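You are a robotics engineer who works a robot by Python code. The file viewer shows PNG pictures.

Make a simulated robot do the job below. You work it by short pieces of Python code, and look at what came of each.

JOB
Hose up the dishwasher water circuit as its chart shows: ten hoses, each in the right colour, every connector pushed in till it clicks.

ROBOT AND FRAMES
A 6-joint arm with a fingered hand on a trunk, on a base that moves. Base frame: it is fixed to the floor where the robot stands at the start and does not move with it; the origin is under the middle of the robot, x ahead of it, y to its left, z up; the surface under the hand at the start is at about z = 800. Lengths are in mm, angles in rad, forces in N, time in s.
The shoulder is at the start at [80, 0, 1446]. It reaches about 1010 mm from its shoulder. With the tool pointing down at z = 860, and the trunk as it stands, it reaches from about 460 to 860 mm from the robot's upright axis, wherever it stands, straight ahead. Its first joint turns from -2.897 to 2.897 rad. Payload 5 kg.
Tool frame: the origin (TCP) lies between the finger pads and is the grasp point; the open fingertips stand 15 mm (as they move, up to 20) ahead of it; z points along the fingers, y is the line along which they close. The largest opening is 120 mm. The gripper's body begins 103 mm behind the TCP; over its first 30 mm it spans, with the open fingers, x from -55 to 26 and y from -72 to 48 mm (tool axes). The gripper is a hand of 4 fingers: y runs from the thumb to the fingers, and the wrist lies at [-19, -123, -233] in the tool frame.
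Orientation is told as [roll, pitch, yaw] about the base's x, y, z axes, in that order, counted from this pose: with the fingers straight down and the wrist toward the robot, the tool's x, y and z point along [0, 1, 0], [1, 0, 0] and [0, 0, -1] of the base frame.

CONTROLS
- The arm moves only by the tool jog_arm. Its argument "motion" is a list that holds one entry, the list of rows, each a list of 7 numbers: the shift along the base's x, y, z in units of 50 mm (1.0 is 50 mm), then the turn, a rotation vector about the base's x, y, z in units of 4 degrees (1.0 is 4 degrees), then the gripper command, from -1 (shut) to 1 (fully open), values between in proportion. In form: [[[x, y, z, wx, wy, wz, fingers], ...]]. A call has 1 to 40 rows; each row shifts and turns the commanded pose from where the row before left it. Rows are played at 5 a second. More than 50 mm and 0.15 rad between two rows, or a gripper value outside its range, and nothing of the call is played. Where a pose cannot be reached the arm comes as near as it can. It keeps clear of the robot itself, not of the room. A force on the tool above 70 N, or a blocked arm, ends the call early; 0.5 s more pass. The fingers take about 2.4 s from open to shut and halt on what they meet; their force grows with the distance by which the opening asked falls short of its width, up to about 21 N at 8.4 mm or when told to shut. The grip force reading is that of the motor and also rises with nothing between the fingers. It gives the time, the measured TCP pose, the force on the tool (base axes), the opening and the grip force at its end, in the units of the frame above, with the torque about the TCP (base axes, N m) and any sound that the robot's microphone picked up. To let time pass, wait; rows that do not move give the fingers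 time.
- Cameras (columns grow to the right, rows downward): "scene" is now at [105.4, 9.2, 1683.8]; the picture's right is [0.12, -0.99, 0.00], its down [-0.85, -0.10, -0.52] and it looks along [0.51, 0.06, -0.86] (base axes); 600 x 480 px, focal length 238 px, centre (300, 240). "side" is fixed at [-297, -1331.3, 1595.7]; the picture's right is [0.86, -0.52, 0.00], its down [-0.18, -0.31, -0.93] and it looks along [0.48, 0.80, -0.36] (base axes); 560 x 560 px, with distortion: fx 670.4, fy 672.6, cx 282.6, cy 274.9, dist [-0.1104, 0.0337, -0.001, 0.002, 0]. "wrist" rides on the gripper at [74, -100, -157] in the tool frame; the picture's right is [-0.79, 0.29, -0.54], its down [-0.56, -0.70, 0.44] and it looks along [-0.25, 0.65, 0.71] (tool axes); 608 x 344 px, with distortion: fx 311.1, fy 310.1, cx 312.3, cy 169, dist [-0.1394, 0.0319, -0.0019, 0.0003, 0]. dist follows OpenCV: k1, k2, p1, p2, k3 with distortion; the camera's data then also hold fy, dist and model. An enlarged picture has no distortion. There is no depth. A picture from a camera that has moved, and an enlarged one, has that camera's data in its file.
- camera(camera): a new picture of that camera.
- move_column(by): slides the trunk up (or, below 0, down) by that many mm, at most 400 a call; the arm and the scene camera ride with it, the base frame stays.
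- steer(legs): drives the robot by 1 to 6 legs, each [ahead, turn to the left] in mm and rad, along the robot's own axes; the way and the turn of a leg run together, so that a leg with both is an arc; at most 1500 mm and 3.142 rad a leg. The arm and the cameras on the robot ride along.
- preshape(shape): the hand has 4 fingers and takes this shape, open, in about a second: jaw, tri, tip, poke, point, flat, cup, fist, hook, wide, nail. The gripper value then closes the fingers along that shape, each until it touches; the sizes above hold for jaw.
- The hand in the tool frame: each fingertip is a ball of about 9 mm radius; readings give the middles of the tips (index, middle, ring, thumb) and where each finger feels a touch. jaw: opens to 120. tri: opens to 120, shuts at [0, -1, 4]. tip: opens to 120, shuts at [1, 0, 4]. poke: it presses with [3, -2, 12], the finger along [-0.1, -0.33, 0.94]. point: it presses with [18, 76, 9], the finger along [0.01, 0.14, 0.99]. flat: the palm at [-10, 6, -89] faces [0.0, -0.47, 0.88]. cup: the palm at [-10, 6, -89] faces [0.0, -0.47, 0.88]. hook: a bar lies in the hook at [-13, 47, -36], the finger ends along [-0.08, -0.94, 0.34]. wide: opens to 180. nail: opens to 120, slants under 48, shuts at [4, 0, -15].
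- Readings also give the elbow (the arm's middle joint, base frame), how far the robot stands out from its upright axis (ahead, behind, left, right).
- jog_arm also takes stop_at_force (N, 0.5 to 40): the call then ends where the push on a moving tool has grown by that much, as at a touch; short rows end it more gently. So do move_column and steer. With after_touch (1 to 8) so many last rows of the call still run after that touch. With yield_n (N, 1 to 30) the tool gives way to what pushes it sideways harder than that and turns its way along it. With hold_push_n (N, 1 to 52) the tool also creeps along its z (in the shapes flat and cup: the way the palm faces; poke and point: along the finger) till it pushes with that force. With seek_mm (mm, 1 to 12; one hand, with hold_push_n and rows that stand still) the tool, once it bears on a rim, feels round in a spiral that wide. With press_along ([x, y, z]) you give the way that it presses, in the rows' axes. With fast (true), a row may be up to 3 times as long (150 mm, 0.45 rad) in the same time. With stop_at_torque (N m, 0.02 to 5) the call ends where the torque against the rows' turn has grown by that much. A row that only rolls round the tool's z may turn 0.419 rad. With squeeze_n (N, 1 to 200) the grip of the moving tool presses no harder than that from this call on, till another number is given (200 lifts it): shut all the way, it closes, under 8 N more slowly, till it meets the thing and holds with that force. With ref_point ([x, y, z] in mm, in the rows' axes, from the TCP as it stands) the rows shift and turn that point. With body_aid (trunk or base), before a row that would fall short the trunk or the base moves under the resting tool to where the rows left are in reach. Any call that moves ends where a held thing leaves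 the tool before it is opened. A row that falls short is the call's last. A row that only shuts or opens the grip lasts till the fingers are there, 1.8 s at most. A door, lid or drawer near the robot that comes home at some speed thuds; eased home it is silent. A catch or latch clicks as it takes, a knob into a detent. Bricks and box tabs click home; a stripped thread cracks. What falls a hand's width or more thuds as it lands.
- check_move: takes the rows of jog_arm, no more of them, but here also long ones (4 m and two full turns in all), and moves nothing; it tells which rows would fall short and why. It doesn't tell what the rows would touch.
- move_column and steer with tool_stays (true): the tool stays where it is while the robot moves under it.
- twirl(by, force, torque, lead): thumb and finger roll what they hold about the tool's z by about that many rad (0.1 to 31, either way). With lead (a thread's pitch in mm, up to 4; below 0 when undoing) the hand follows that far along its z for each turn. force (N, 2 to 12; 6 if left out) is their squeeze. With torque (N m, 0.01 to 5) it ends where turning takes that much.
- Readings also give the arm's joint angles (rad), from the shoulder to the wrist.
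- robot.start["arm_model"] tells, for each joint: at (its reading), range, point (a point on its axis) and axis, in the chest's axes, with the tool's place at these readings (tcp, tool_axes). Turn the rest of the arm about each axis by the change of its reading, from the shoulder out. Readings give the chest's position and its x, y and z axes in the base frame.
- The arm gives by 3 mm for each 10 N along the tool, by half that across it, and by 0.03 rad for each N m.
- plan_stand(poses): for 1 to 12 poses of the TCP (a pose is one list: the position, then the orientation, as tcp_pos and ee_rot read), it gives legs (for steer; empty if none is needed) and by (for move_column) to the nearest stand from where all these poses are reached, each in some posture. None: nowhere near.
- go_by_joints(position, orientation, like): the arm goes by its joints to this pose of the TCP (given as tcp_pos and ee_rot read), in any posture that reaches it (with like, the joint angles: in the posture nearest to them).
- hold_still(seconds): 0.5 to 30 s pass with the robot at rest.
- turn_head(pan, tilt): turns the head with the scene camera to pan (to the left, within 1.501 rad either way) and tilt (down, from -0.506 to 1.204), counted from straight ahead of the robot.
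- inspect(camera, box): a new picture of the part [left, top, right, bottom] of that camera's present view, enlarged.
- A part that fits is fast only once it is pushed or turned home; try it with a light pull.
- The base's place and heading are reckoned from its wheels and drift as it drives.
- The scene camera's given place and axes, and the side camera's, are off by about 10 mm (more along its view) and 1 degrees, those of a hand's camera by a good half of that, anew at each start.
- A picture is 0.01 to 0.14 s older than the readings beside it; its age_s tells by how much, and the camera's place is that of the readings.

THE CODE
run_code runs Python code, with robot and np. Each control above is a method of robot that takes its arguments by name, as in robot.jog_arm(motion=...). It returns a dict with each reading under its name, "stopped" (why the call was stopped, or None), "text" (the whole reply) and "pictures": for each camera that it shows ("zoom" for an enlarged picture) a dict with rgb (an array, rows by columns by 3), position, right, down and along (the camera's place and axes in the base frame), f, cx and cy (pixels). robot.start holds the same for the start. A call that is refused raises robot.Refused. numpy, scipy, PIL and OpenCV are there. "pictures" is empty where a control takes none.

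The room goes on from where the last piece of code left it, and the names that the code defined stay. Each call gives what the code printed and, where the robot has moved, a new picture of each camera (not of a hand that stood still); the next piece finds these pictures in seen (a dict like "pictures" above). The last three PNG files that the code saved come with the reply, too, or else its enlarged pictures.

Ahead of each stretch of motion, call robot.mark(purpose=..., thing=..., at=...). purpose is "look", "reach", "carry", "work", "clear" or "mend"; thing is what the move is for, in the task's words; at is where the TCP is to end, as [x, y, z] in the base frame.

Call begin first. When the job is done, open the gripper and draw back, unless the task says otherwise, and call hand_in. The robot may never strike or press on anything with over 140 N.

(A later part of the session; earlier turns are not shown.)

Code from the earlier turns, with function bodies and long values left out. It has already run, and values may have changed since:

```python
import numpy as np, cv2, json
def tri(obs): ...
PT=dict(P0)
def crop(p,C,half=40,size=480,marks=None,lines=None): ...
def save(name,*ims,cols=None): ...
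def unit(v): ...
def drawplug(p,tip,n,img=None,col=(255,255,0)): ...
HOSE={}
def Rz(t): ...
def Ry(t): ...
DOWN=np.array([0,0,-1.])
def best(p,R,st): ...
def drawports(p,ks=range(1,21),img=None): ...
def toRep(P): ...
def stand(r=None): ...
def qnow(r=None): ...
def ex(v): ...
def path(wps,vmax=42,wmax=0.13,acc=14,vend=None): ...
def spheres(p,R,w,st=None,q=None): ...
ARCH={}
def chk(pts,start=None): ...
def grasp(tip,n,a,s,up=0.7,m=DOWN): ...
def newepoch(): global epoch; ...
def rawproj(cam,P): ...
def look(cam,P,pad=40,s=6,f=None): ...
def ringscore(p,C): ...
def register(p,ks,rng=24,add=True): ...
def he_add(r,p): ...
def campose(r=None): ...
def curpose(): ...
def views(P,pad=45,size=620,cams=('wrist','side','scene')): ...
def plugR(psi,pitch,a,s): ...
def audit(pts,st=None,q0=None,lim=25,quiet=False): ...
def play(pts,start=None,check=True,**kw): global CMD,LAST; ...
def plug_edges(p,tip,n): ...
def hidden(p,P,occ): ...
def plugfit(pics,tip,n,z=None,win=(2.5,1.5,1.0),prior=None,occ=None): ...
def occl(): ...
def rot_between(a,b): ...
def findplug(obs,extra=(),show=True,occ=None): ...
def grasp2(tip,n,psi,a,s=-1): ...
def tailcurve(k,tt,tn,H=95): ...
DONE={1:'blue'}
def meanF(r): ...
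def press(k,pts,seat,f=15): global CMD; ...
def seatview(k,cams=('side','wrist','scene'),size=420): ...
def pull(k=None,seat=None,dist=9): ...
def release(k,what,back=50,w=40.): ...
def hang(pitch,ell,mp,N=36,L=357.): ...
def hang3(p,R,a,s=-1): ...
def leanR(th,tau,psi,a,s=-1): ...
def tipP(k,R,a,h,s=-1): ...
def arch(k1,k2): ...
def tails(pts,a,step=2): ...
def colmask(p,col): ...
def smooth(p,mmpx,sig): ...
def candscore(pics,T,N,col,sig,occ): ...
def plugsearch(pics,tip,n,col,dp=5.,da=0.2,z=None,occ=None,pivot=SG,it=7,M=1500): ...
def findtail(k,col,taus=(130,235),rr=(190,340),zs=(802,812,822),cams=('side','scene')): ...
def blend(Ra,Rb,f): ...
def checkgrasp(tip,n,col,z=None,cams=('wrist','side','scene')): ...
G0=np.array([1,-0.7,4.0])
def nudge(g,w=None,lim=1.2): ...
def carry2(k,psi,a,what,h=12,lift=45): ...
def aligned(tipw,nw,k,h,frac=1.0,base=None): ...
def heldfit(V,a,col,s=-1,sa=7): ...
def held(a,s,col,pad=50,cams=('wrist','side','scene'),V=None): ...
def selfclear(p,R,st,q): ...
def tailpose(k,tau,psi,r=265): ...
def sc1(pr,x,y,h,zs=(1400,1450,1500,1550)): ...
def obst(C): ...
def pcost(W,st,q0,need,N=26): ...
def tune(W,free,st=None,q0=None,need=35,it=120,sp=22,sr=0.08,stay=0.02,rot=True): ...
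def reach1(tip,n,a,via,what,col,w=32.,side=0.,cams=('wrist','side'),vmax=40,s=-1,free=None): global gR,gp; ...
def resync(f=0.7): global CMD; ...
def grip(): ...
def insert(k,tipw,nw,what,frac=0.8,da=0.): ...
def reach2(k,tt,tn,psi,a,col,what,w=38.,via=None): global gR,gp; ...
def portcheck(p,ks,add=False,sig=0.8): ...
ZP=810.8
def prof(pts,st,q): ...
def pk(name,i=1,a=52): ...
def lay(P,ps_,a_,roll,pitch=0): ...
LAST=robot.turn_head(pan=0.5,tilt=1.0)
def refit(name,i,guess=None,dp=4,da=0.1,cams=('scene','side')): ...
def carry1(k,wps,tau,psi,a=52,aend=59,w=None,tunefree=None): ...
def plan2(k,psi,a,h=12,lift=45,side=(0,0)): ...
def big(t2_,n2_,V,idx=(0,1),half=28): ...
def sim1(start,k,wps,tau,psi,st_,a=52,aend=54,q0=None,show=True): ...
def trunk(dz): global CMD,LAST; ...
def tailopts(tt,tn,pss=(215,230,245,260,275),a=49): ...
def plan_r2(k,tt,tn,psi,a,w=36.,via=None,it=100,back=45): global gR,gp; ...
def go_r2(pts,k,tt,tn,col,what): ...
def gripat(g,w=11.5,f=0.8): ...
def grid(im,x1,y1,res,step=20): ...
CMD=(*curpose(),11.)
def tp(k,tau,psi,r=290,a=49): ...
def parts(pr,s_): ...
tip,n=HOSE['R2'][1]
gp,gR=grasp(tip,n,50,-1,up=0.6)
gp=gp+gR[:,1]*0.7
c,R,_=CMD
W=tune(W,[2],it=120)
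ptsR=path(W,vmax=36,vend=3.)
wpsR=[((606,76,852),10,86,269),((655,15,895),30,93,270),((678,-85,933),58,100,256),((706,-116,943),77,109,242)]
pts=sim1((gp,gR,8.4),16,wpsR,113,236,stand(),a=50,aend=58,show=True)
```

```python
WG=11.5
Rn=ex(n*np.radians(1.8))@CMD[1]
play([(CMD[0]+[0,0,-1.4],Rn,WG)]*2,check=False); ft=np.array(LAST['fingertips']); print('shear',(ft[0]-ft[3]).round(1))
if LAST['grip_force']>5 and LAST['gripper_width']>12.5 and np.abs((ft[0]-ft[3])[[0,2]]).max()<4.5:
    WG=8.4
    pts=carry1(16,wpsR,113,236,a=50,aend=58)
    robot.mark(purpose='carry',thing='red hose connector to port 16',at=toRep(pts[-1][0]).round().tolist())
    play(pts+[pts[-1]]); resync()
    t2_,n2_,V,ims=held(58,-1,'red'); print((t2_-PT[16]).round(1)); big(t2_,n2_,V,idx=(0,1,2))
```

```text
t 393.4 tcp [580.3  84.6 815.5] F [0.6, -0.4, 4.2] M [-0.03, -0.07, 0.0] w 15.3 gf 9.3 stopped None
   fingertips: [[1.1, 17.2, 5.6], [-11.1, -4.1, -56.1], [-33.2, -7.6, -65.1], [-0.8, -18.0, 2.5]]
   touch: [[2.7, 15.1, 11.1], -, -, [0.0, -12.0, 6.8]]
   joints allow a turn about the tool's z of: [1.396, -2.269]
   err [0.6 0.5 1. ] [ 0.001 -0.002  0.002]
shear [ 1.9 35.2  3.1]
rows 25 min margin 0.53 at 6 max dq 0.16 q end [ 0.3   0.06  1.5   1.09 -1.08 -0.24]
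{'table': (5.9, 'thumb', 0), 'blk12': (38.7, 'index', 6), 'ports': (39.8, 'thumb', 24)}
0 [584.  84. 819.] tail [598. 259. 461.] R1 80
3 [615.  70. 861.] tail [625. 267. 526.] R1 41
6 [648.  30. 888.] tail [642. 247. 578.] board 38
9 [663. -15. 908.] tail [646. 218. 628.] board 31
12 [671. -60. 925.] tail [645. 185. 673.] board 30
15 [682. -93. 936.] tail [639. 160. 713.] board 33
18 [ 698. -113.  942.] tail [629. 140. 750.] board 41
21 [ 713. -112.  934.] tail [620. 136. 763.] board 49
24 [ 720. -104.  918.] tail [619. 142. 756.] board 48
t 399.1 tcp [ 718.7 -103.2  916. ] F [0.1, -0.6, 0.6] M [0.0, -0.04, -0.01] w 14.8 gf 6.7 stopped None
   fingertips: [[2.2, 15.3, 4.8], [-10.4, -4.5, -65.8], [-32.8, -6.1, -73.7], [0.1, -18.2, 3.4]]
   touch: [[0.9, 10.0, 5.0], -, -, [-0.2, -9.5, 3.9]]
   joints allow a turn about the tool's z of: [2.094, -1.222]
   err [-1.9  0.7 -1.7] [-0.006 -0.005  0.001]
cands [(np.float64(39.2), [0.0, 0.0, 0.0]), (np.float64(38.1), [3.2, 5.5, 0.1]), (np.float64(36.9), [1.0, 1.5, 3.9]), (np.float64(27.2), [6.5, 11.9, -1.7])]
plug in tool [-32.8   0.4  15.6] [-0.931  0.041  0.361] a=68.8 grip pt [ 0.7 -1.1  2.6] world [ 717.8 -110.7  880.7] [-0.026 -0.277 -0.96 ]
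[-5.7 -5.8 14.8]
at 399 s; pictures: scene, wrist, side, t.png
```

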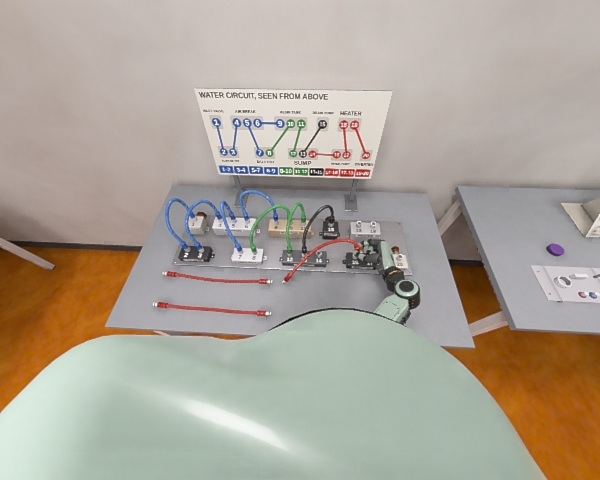

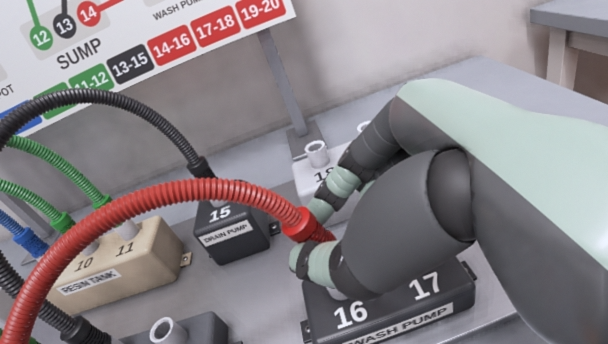

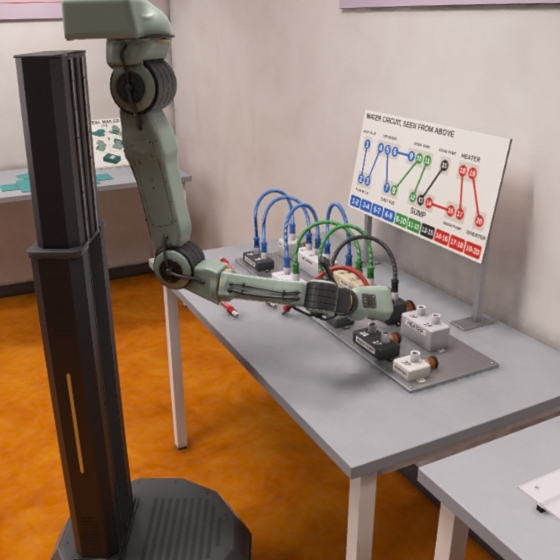

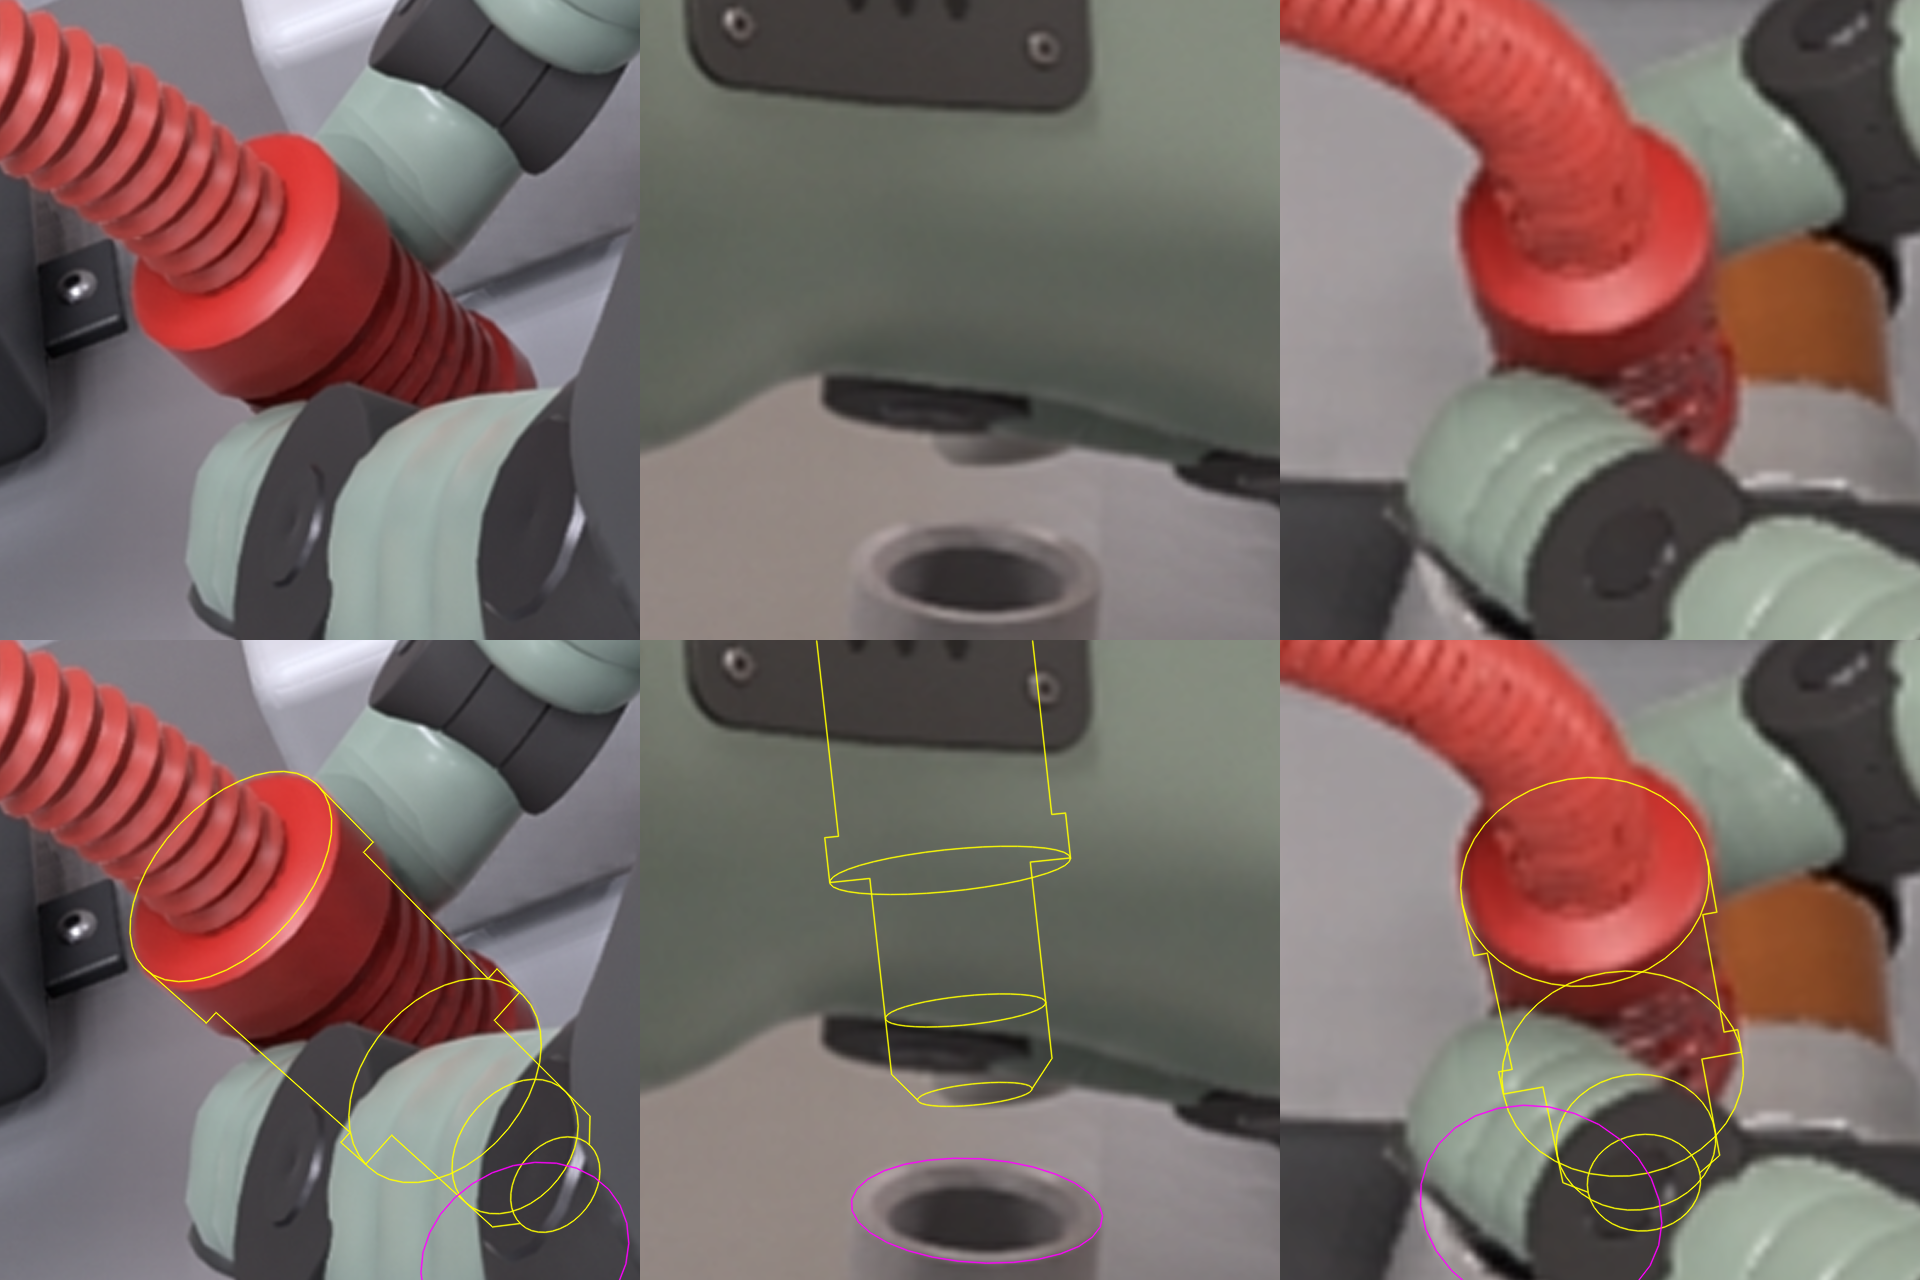

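```python
tipc=t2_+[2.2,-1.0,0.2]
def insplan(k,tipw,nw,frac=0.8,da=0.,dpsi=0.):
    h0=tipw[2]-PT[k][2]; B0=CMD; h1=min(h0,max(h0*.5,4)); Z=Rz(np.radians(dpsi))
    def A(h,w=None):
        p,R,w0=aligned(tipw,nw,k,h,frac,base=B0); c=PT[k]; p=c+Z@(p-c); R=Z@R
        f=np.clip((-7-h)/10,0,1); R2=R@Ry(-np.radians(da)*f)
        return p+R@G0-R2@G0,R2,(w0 if w is None else w)
    return path([CMD,A(h1)],vmax=6,wmax=.06,acc=6)+[A(h) for h in (3,0,-3,-6,-9) if h<h1],A
for dpsi in (0,-10,-20):
  for frac,da in ((0.75,7),(0.7,10)):
    pts,A=insplan(16,tipc,n2_,frac,da,dpsi); out=[]
    for h in (-9,-14,-20,-24):
        C,r,nm=spheres(*A(h)); d=np.hypot(np.maximum(np.hypot(*(C-PT[17])[:,:2].T)-11,0),np.maximum(C[:,2]-PT[17][2],0))-r; out.append((round(d.min(),1),nm[d.argmin()]))
    m,wo,_=audit(pts+[A(-22)],quiet=True); print(dpsi,frac,da,out,'col',wo['column'][0],'blk',wo['blk16'][0],'a_eff %.0f'%np.degrees(np.arccos(-A(-22)[1][2,2])))
```

```text
0 0.75 7 [(np.float64(3.6), 'curl'), (np.float64(2.4), 'curl'), (np.float64(-1.3), 'curl'), (np.float64(-5.3), 'curl')] col 104.9 blk 18.7 a_eff 58
0 0.7 10 [(np.float64(5.2), 'curl'), (np.float64(5.7), 'curl'), (np.float64(3.0), 'curl'), (np.float64(-1.0), 'curl')] col 104.9 blk 23.0 a_eff 55
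-10 0.75 7 [(np.float64(3.7), 'curl'), (np.float64(2.6), 'curl'), (np.float64(-0.9), 'curl'), (np.float64(-4.6), 'curl')] col 104.9 blk 18.7 a_eff 58
-10 0.7 10 [(np.float64(5.3), 'curl'), (np.float64(5.8), 'curl'), (np.float64(3.2), 'curl'), (np.float64(-0.7), 'curl')] col 104.9 blk 23.0 a_eff 55
-20 0.75 7 [(np.float64(7.2), 'curl'), (np.float64(6.7), 'curl'), (np.float64(4.4), 'curl'), (np.float64(2.4), 'curl')] col 104.9 blk 18.7 a_eff 58
-20 0.7 10 [(np.float64(8.5), 'curl'), (np.float64(9.3), 'curl'), (np.float64(7.3), 'curl'), (np.float64(4.5), 'curl')] col 104.9 blk 23.0 a_eff 55
at 399 s; pictures: none, as the robot has not moved
```

```python
pts,A=insplan(16,tipc,n2_,0.72,7,-20)
pts=path([CMD,A(8)],vmax=6,wmax=.07,acc=6)
robot.mark(purpose='work',thing='red hose connector into port 16',at=toRep(A(-20)[0]).round().tolist())
play(pts+[pts[-1]]); resync()
t2_,n2_,V,ims=held(68,-1,'red'); print((t2_-PT[16]).round(1)); big(t2_,n2_,V,idx=(0,1,2))
```

```text
t 400.9 tcp [ 721.6 -103.1  910.5] F [0.3, 0.0, -0.6] M [-0.06, -0.03, -0.02] w 13.0 gf 5.3 stopped None
   fingertips: [[2.2, 15.3, 4.8], [-11.1, -2.4, -70.1], [-32.8, -4.6, -77.2], [-0.2, -16.5, 4.2]]
   touch: [[0.8, 10.3, 5.1], -, -, [0.0, -10.4, 3.6]]
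   joints allow a turn about the tool's z of: [3.316, -1.571]
   err [0.5 0.8 0.5] [0.004 0.    0.003]
cands [(np.float64(40.2), [0.0, 0.0, 0.0]), (np.float64(39.9), [0.5, -0.1, -0.5]), (np.float64(39.7), [-1.6, 0.6, 0.9]), (np.float64(38.5), [2.6, 2.3, -1.2])]
plug in tool [-31.4   1.8  14.9] [-0.936  0.079  0.343] a=69.9 grip pt [ 2.3 -1.1  2.6] world [ 723.5 -103.9  876.4] [-0.028 -0.106 -0.994]
[ 0.   1.1 10.5]
at 401 s; pictures: scene, wrist, side, t.png
```

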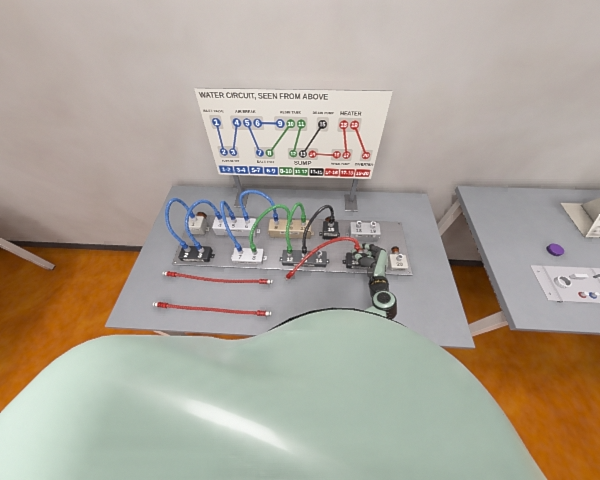

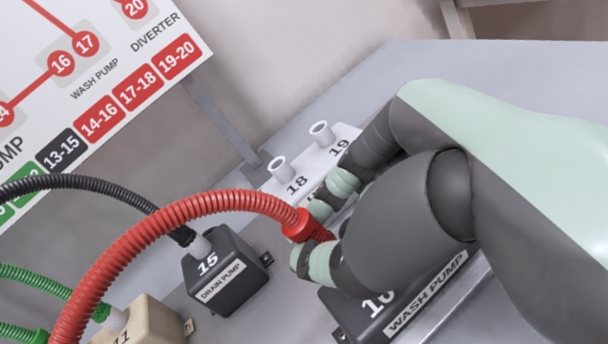

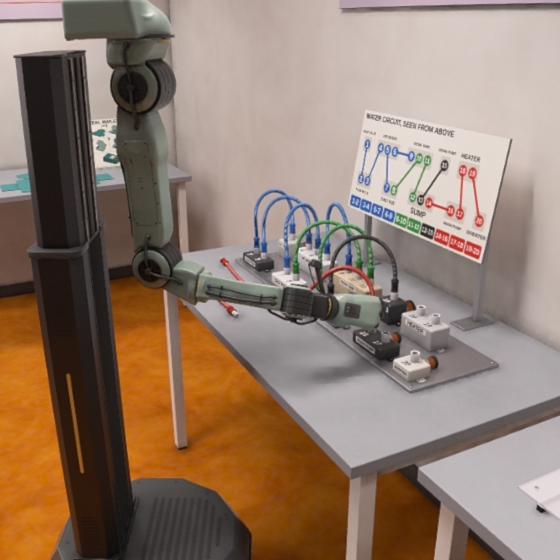

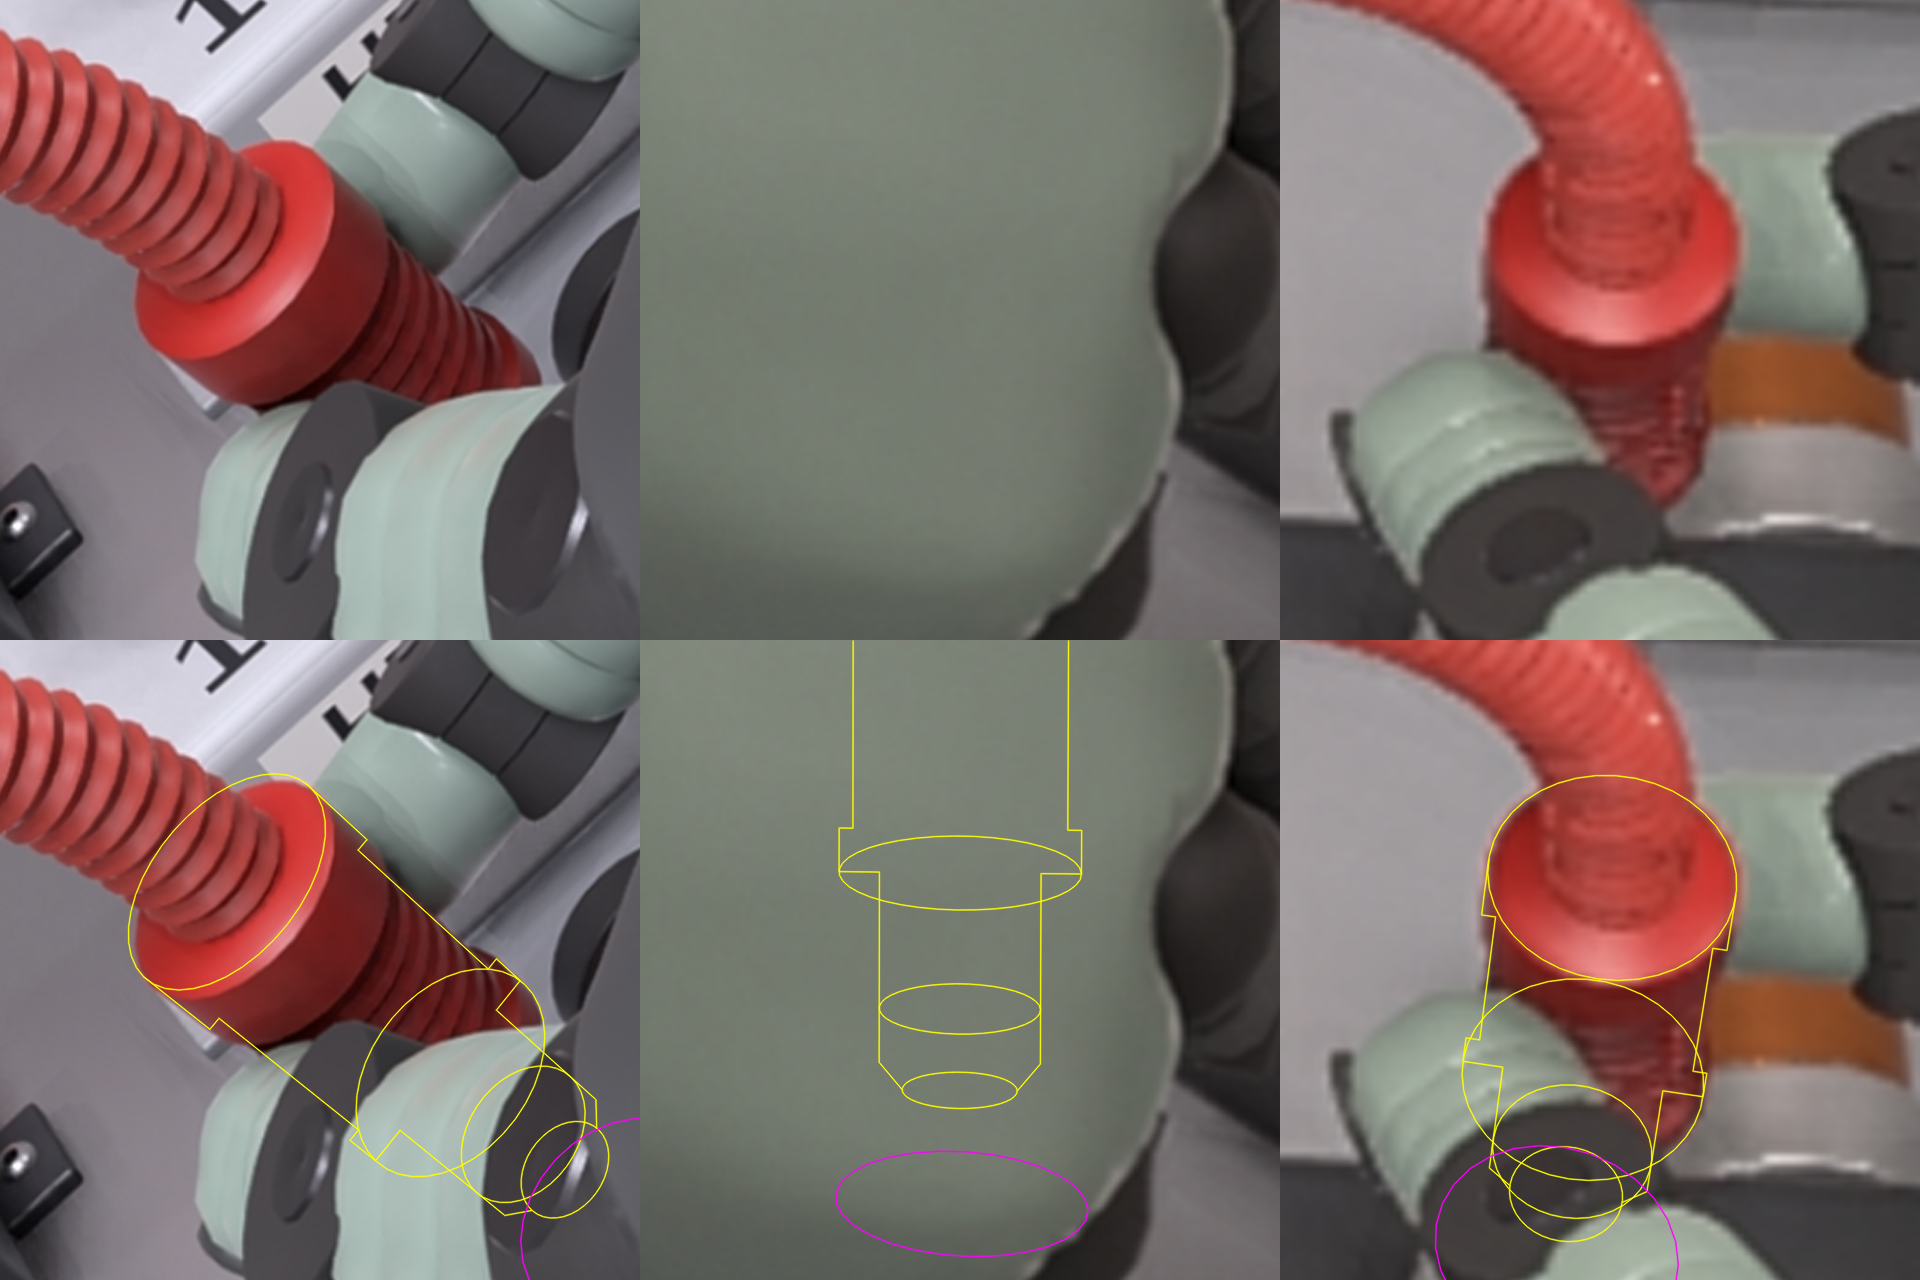

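```python
ok=insert(16,t2_+[0,-0.4,-1.0],n2_,'red hose',frac=0.4,da=8); print(ok)
```

```text
rows 8 min margin 1.02 at 0 max dq 0.17 q end [ 0.21 -0.06  1.52  1.   -0.71  0.06]
{'ports': (0.8, 'index', 7)}
t 402.9 tcp [ 722.9 -106.2  894.2] F [0.3, 0.1, 2.6] M [0.01, 0.03, -0.01] w 13.8 gf 10.2 stopped None
   fingertips: [[2.2, 15.3, 4.8], [-11.0, -2.8, -68.7], [-32.8, -4.6, -77.2], [1.5, -18.4, 3.8]]
   touch: [[0.8, 8.5, 4.5], -, -, [0.7, -10.2, 4.1]]
   joints allow a turn about the tool's z of: [2.967, -1.396]
   err [ 0.8 -1.3  2.3] [ 0.006 -0.003  0.   ]
t 405.4 tcp [ 720.1 -107.   884.8] F [-5.7, -0.5, -1.9] M [0.12, 0.11, -0.08] w 12.6 gf 21.5 stopped stopped in row 10: the force on the tool changed by as much as was asked; the commanded pose now lies on the row's line, as far along as the tool got
   fingertips: [[7.6, 14.0, 5.4], [-11.0, -2.8, -69.8], [-32.8, -4.6, -77.2], [2.6, -17.2, 4.2]]
   touch: [[6.8, 9.6, 4.9], -, -, [3.5, -10.0, 4.1]]
   joints allow a turn about the tool's z of: [3.142, -1.571]
   stopped in row 10: the force on the tool changed by as much as was asked; the commanded pose now lies on the row's line, as far along as the tool got
no snap yet
False
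at 405 s; pictures: scene, wrist, side
```

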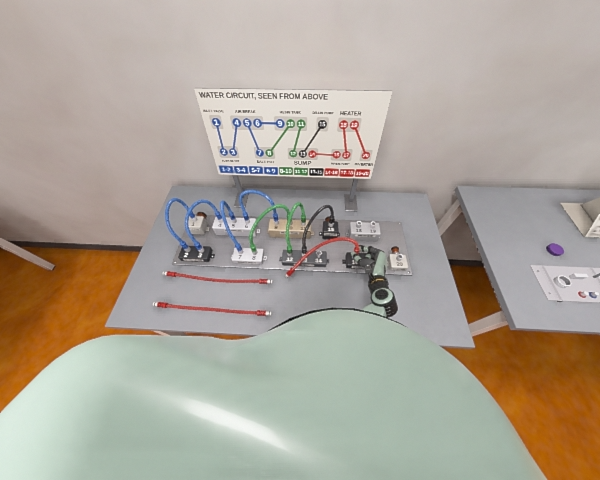

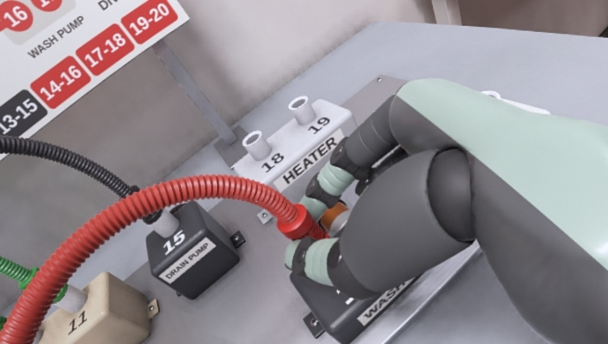

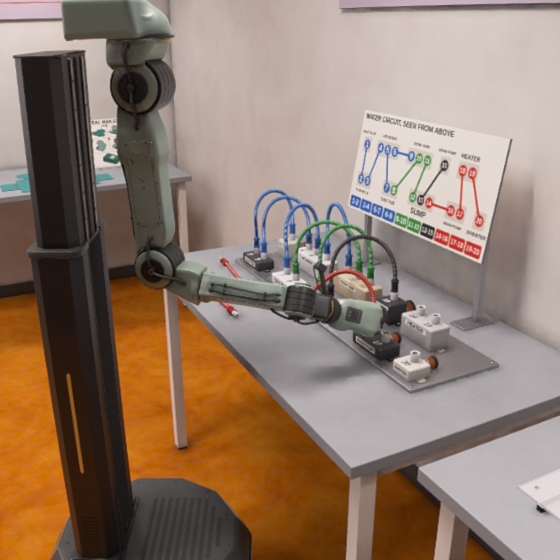

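```python
V=views(PT[16]+[0,0,15],50); 
for h in (-12,-16,-20):
    t,n=plugfit(V,PT[16]+[0,0,h],DOWN,win=(2.5,1.5,1,.8),occ=occl()); print(h,(t-PT[16]).round(1),n.round(3),round(float(candscore(V,t[None],n[None],'red',0.9,occl())[0]),1))
t=PT[16]+[0,0,-20]
qs=[crop(V[i],PT[16]+[0,0,18],32,700) for i in (0,2)]
save('t.png',*[q['rgb'] for q in qs],*[drawports(q,img=drawplug(q,t,DOWN)) for q in qs],cols=2)
p,R=curpose(); print(p-PT[16],CMD[0]-PT[16],R[:,2],R[:,1]); ft=np.array(LAST['fingertips']); print((p+ft[[0,3]]@R.T-PT[16]).round(1))
```

```text
-12 [ 0.   0.9 -9. ] [ 0.074 -0.045 -0.996] 37.6
-16 [  2.4   1.2 -16.8] [ 0.107 -0.01  -0.994] 25.9
-20 [ -2.9   0.4 -12.9] [-0.094 -0.049 -0.994] 44.5
[-2.88883085 -2.0086286  19.60344262] [-2.88883085 -2.0086286  19.60344262] [ 0.68449596  0.51893459 -0.51202751] [ 0.58347446 -0.81104587 -0.0419779 ]
[[12.3 -8.5 22.8]
 [-8.9 14.8 20.4]]
at 405 s; pictures: t.png
```

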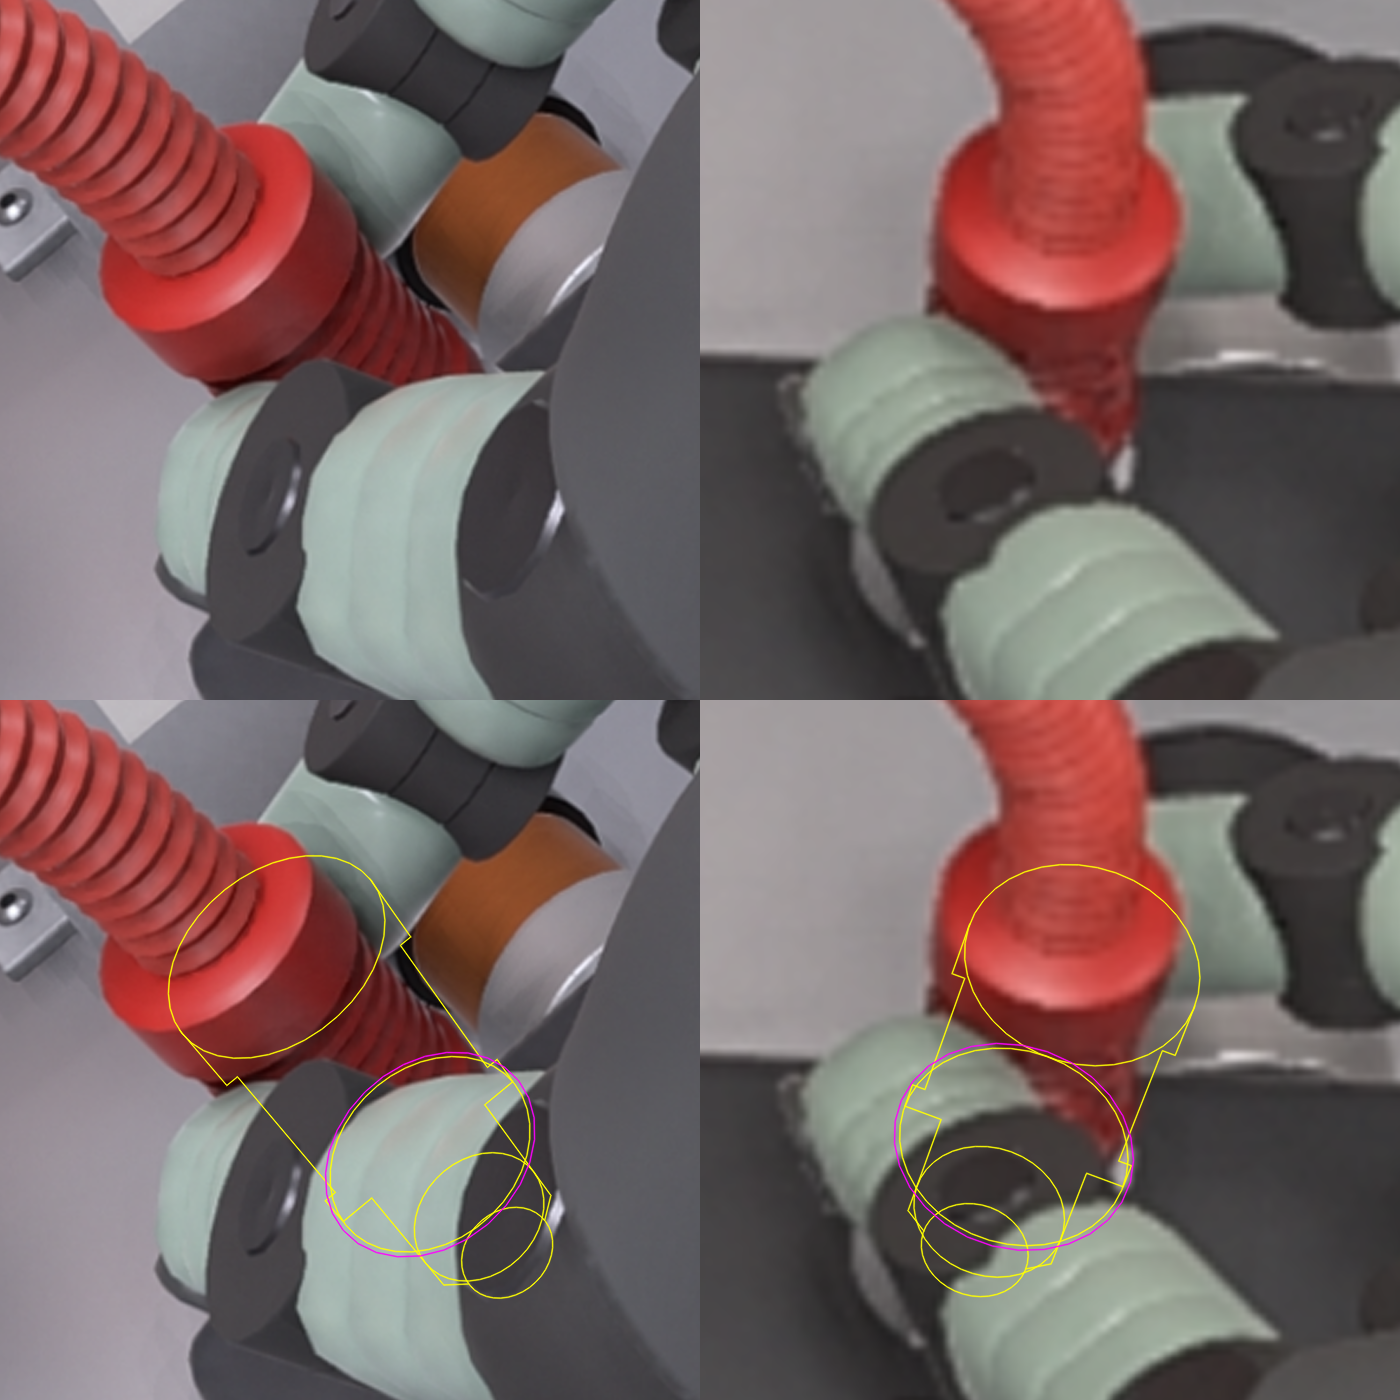

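```python
print(LAST['time_s'],LAST['tcp_pos'],LAST['ft_force'],DONE)
rear,err=tri([(qs[0],np.array([207.,228.])),(qs[1],np.array([361.,213.]))])[:2]
print('rear face rel. port',(rear-PT[16]).round(1),err)
d=rear-(PT[16]+[0,0,-5]); nn=-unit(d); print('axis',nn.round(3),'tip',(rear+nn*53.4-PT[16]).round(1))
save('t.png',*[drawports(q,img=drawplug(q,rear+nn*53.4,nn)) for q in qs])
```

```text
405.4 [710.9, -108.6, 884.8] [-5.7, -0.5, -1.9] {1: 'blue', 2: 'blue', 4: 'blue', 3: 'blue', 5: 'blue', 7: 'blue', 6: 'blue', 9: 'blue', 10: 'green', 8: 'green', 11: 'green', 12: 'green', 15: 'black', 13: 'black'}
rear face rel. port [ 1.7  2.9 39.7] [0.12929087592641708, 0.12929087592634414]
axis [-0.039 -0.066 -0.997] tip [ -0.3  -0.6 -13.5]
at 405 s; pictures: t.png
```

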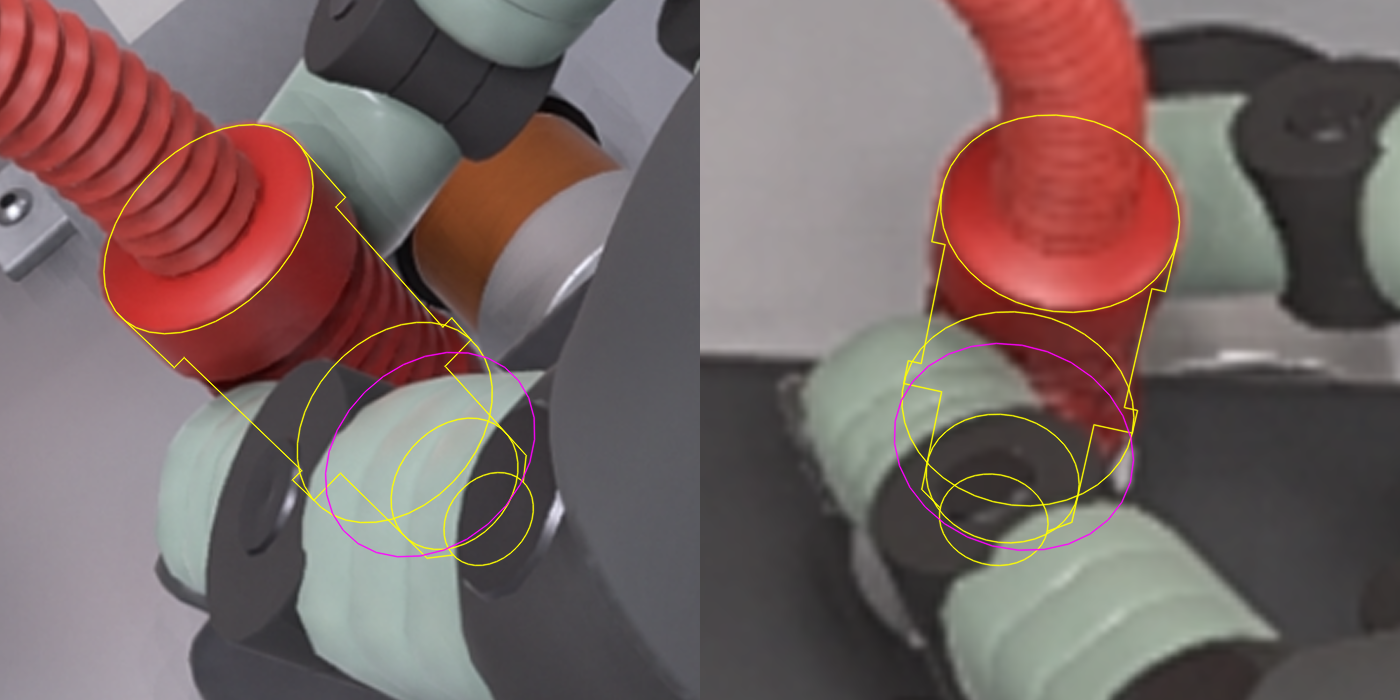

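```python
D=ex(rot_between(nn,DOWN)*1.1); piv=PT[16]+[0,0,-5]
P1=(piv+D@(CMD[0]-piv)+[-1.6,0,-0.5],D@CMD[1],0.)
print((P1[0]-CMD[0]).round(1))
robot.mark(purpose='mend',thing='red hose connector in port 16',at=toRep(P1[0]-[0,0,7]).round().tolist())
play(path([CMD,P1],vmax=3,wmax=.04)+[P1,P1],check=False)
```

```text
[-2.6 -1.8 -0.9]
t 406.6 tcp [ 720.2 -105.9  886.3] F [-2.7, 1.1, -2.5] M [0.0, 0.06, -0.01] w 12.3 gf 20.7 stopped None
   mean force: [-2.02, 0.86, -1.98]
   fingertips: [[7.6, 14.0, 5.4], [-11.0, -2.8, -69.8], [-32.8, -4.6, -77.2], [2.6, -17.2, 4.2]]
   touch: [[7.1, 9.1, 4.9], -, -, [4.5, -9.1, 3.5]]
   joints allow a turn about the tool's z of: [2.967, -1.396]
   err [2.6 1.7 0.8] [-0.007  0.006  0.005]
at 407 s; pictures: scene, wrist, side
```

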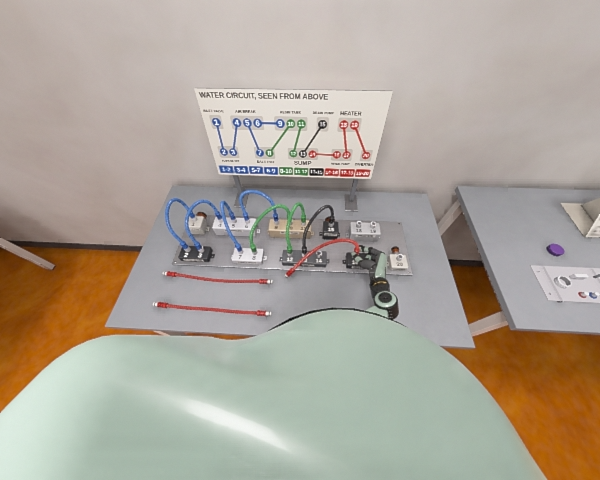

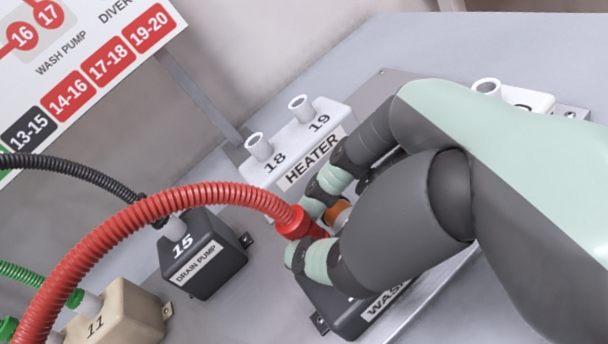

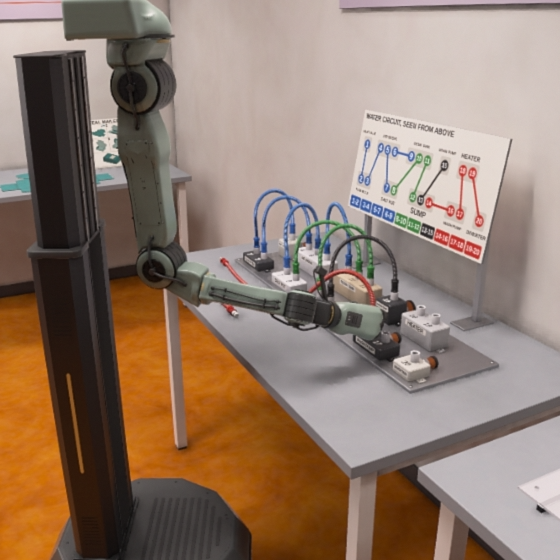

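```python
robot.mark(purpose='work',thing='red hose connector into port 16',at=toRep(CMD[0]-[0,0,7]).round().tolist())
B0=CMD
ok=press(16,[(B0[0]+[-min(1.0,0.4*i),0.3*min(1,i/2),-2.*i],B0[1],0.) for i in range(1,11)],None,f=18); print(ok)
```

```text
t 408.9 tcp [ 718.2 -107.5  880.8] F [-5.0, 3.2, -0.3] M [0.14, 0.15, -0.04] w 11.5 gf 20.3 stopped stopped in row 9: the force on the tool changed by as much as was asked; the commanded pose now lies on the row's line, as far along as the tool got
   fingertips: [[11.5, 13.3, 5.2], [-11.0, -2.8, -69.8], [-32.8, -4.6, -77.2], [6.2, -17.9, 4.8]]
   touch: [[11.1, 7.1, 4.7], -, -, [6.2, -12.1, 3.9]]
   joints allow a turn about the tool's z of: [2.967, -1.222]
   stopped in row 9: the force on the tool changed by as much as was asked; the commanded pose now lies on the row's line, as far along as the tool got
no snap yet
False
at 409 s; pictures: scene, wrist, side
```

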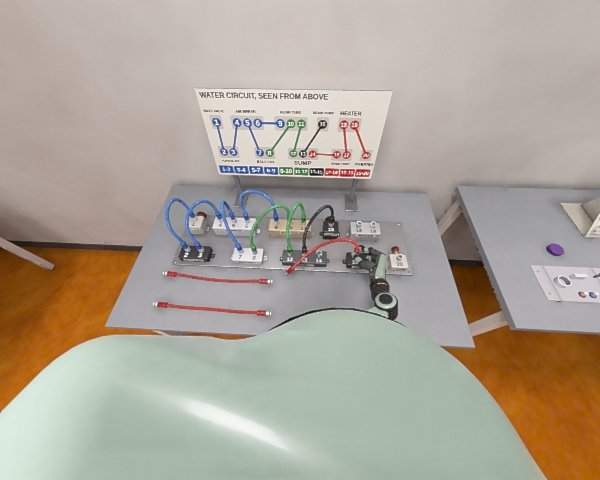

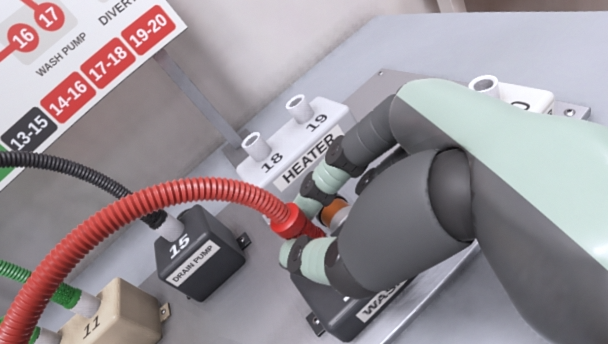

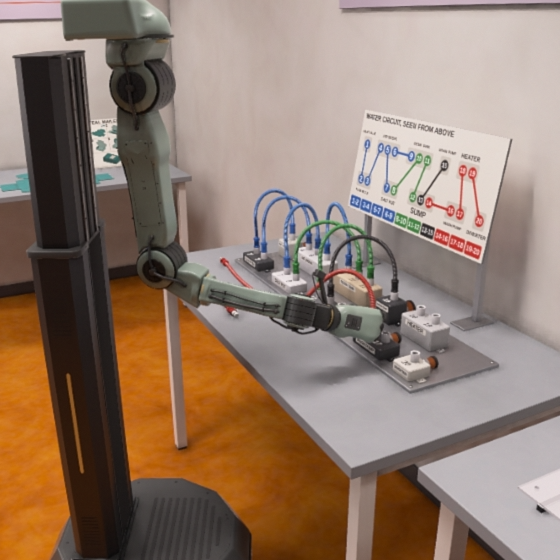

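```python
def inport(k,col,h0=-15,n0=DOWN,idx=(0,2)):
    V=views(PT[k]+[0,0,15],50); out=[]
    for h in (h0+2,h0,h0-2,h0-4):
        pr=lambda t,n: np.r_[((t-n*((t[2]-PT[k][2]+5)/n[2]))-PT[k])[:2]/0.5*.5]
        t,n=plugfit(V,PT[k]+[0,0,-5]+n0*(-h-5),n0,win=(2.5,1.5,1,.8),occ=occl(),prior=pr); out.append((float(candscore(V,t[None],n[None],col,0.9,occl())[0]),t,n))
    out.sort(key=lambda o:-o[0]); print([(round(s,1),(t-PT[k]).round(1).tolist(),n[:2].round(3).tolist()) for s,t,n in out]); s,t,n=out[0]
    qs=[crop(V[i],PT[k]+[0,0,18],32,700) for i in idx]
    save('t.png',*[q['rgb'] for q in qs],*[drawports(q,img=drawplug(q,t,n)) for q in qs],cols=len(qs)); return t,n,qs
t,nn,qs=inport(16,'red',n0=nn)
p,R=curpose(); ft=np.array(LAST['fingertips']); print((p+ft[[0,3]]@R.T-PT[16]).round(1),R[:,2].round(2),R[:,1].round(2))
```

```text
[(46.8, [6.2, -2.3, -19.6], [0.042, -0.068]), (46.1, [-1.2, -1.7, -16.0], [-0.112, -0.055]), (45.4, [2.2, -2.4, -18.7], [-0.032, -0.073]), (42.1, [-1.1, -2.1, -18.4], [-0.097, -0.067])]
[[11.1 -9.4 22.5]
 [-9.6 14.3 19.8]] [ 0.71  0.55 -0.44] [ 0.59 -0.81 -0.06]
at 409 s; pictures: t.png
```

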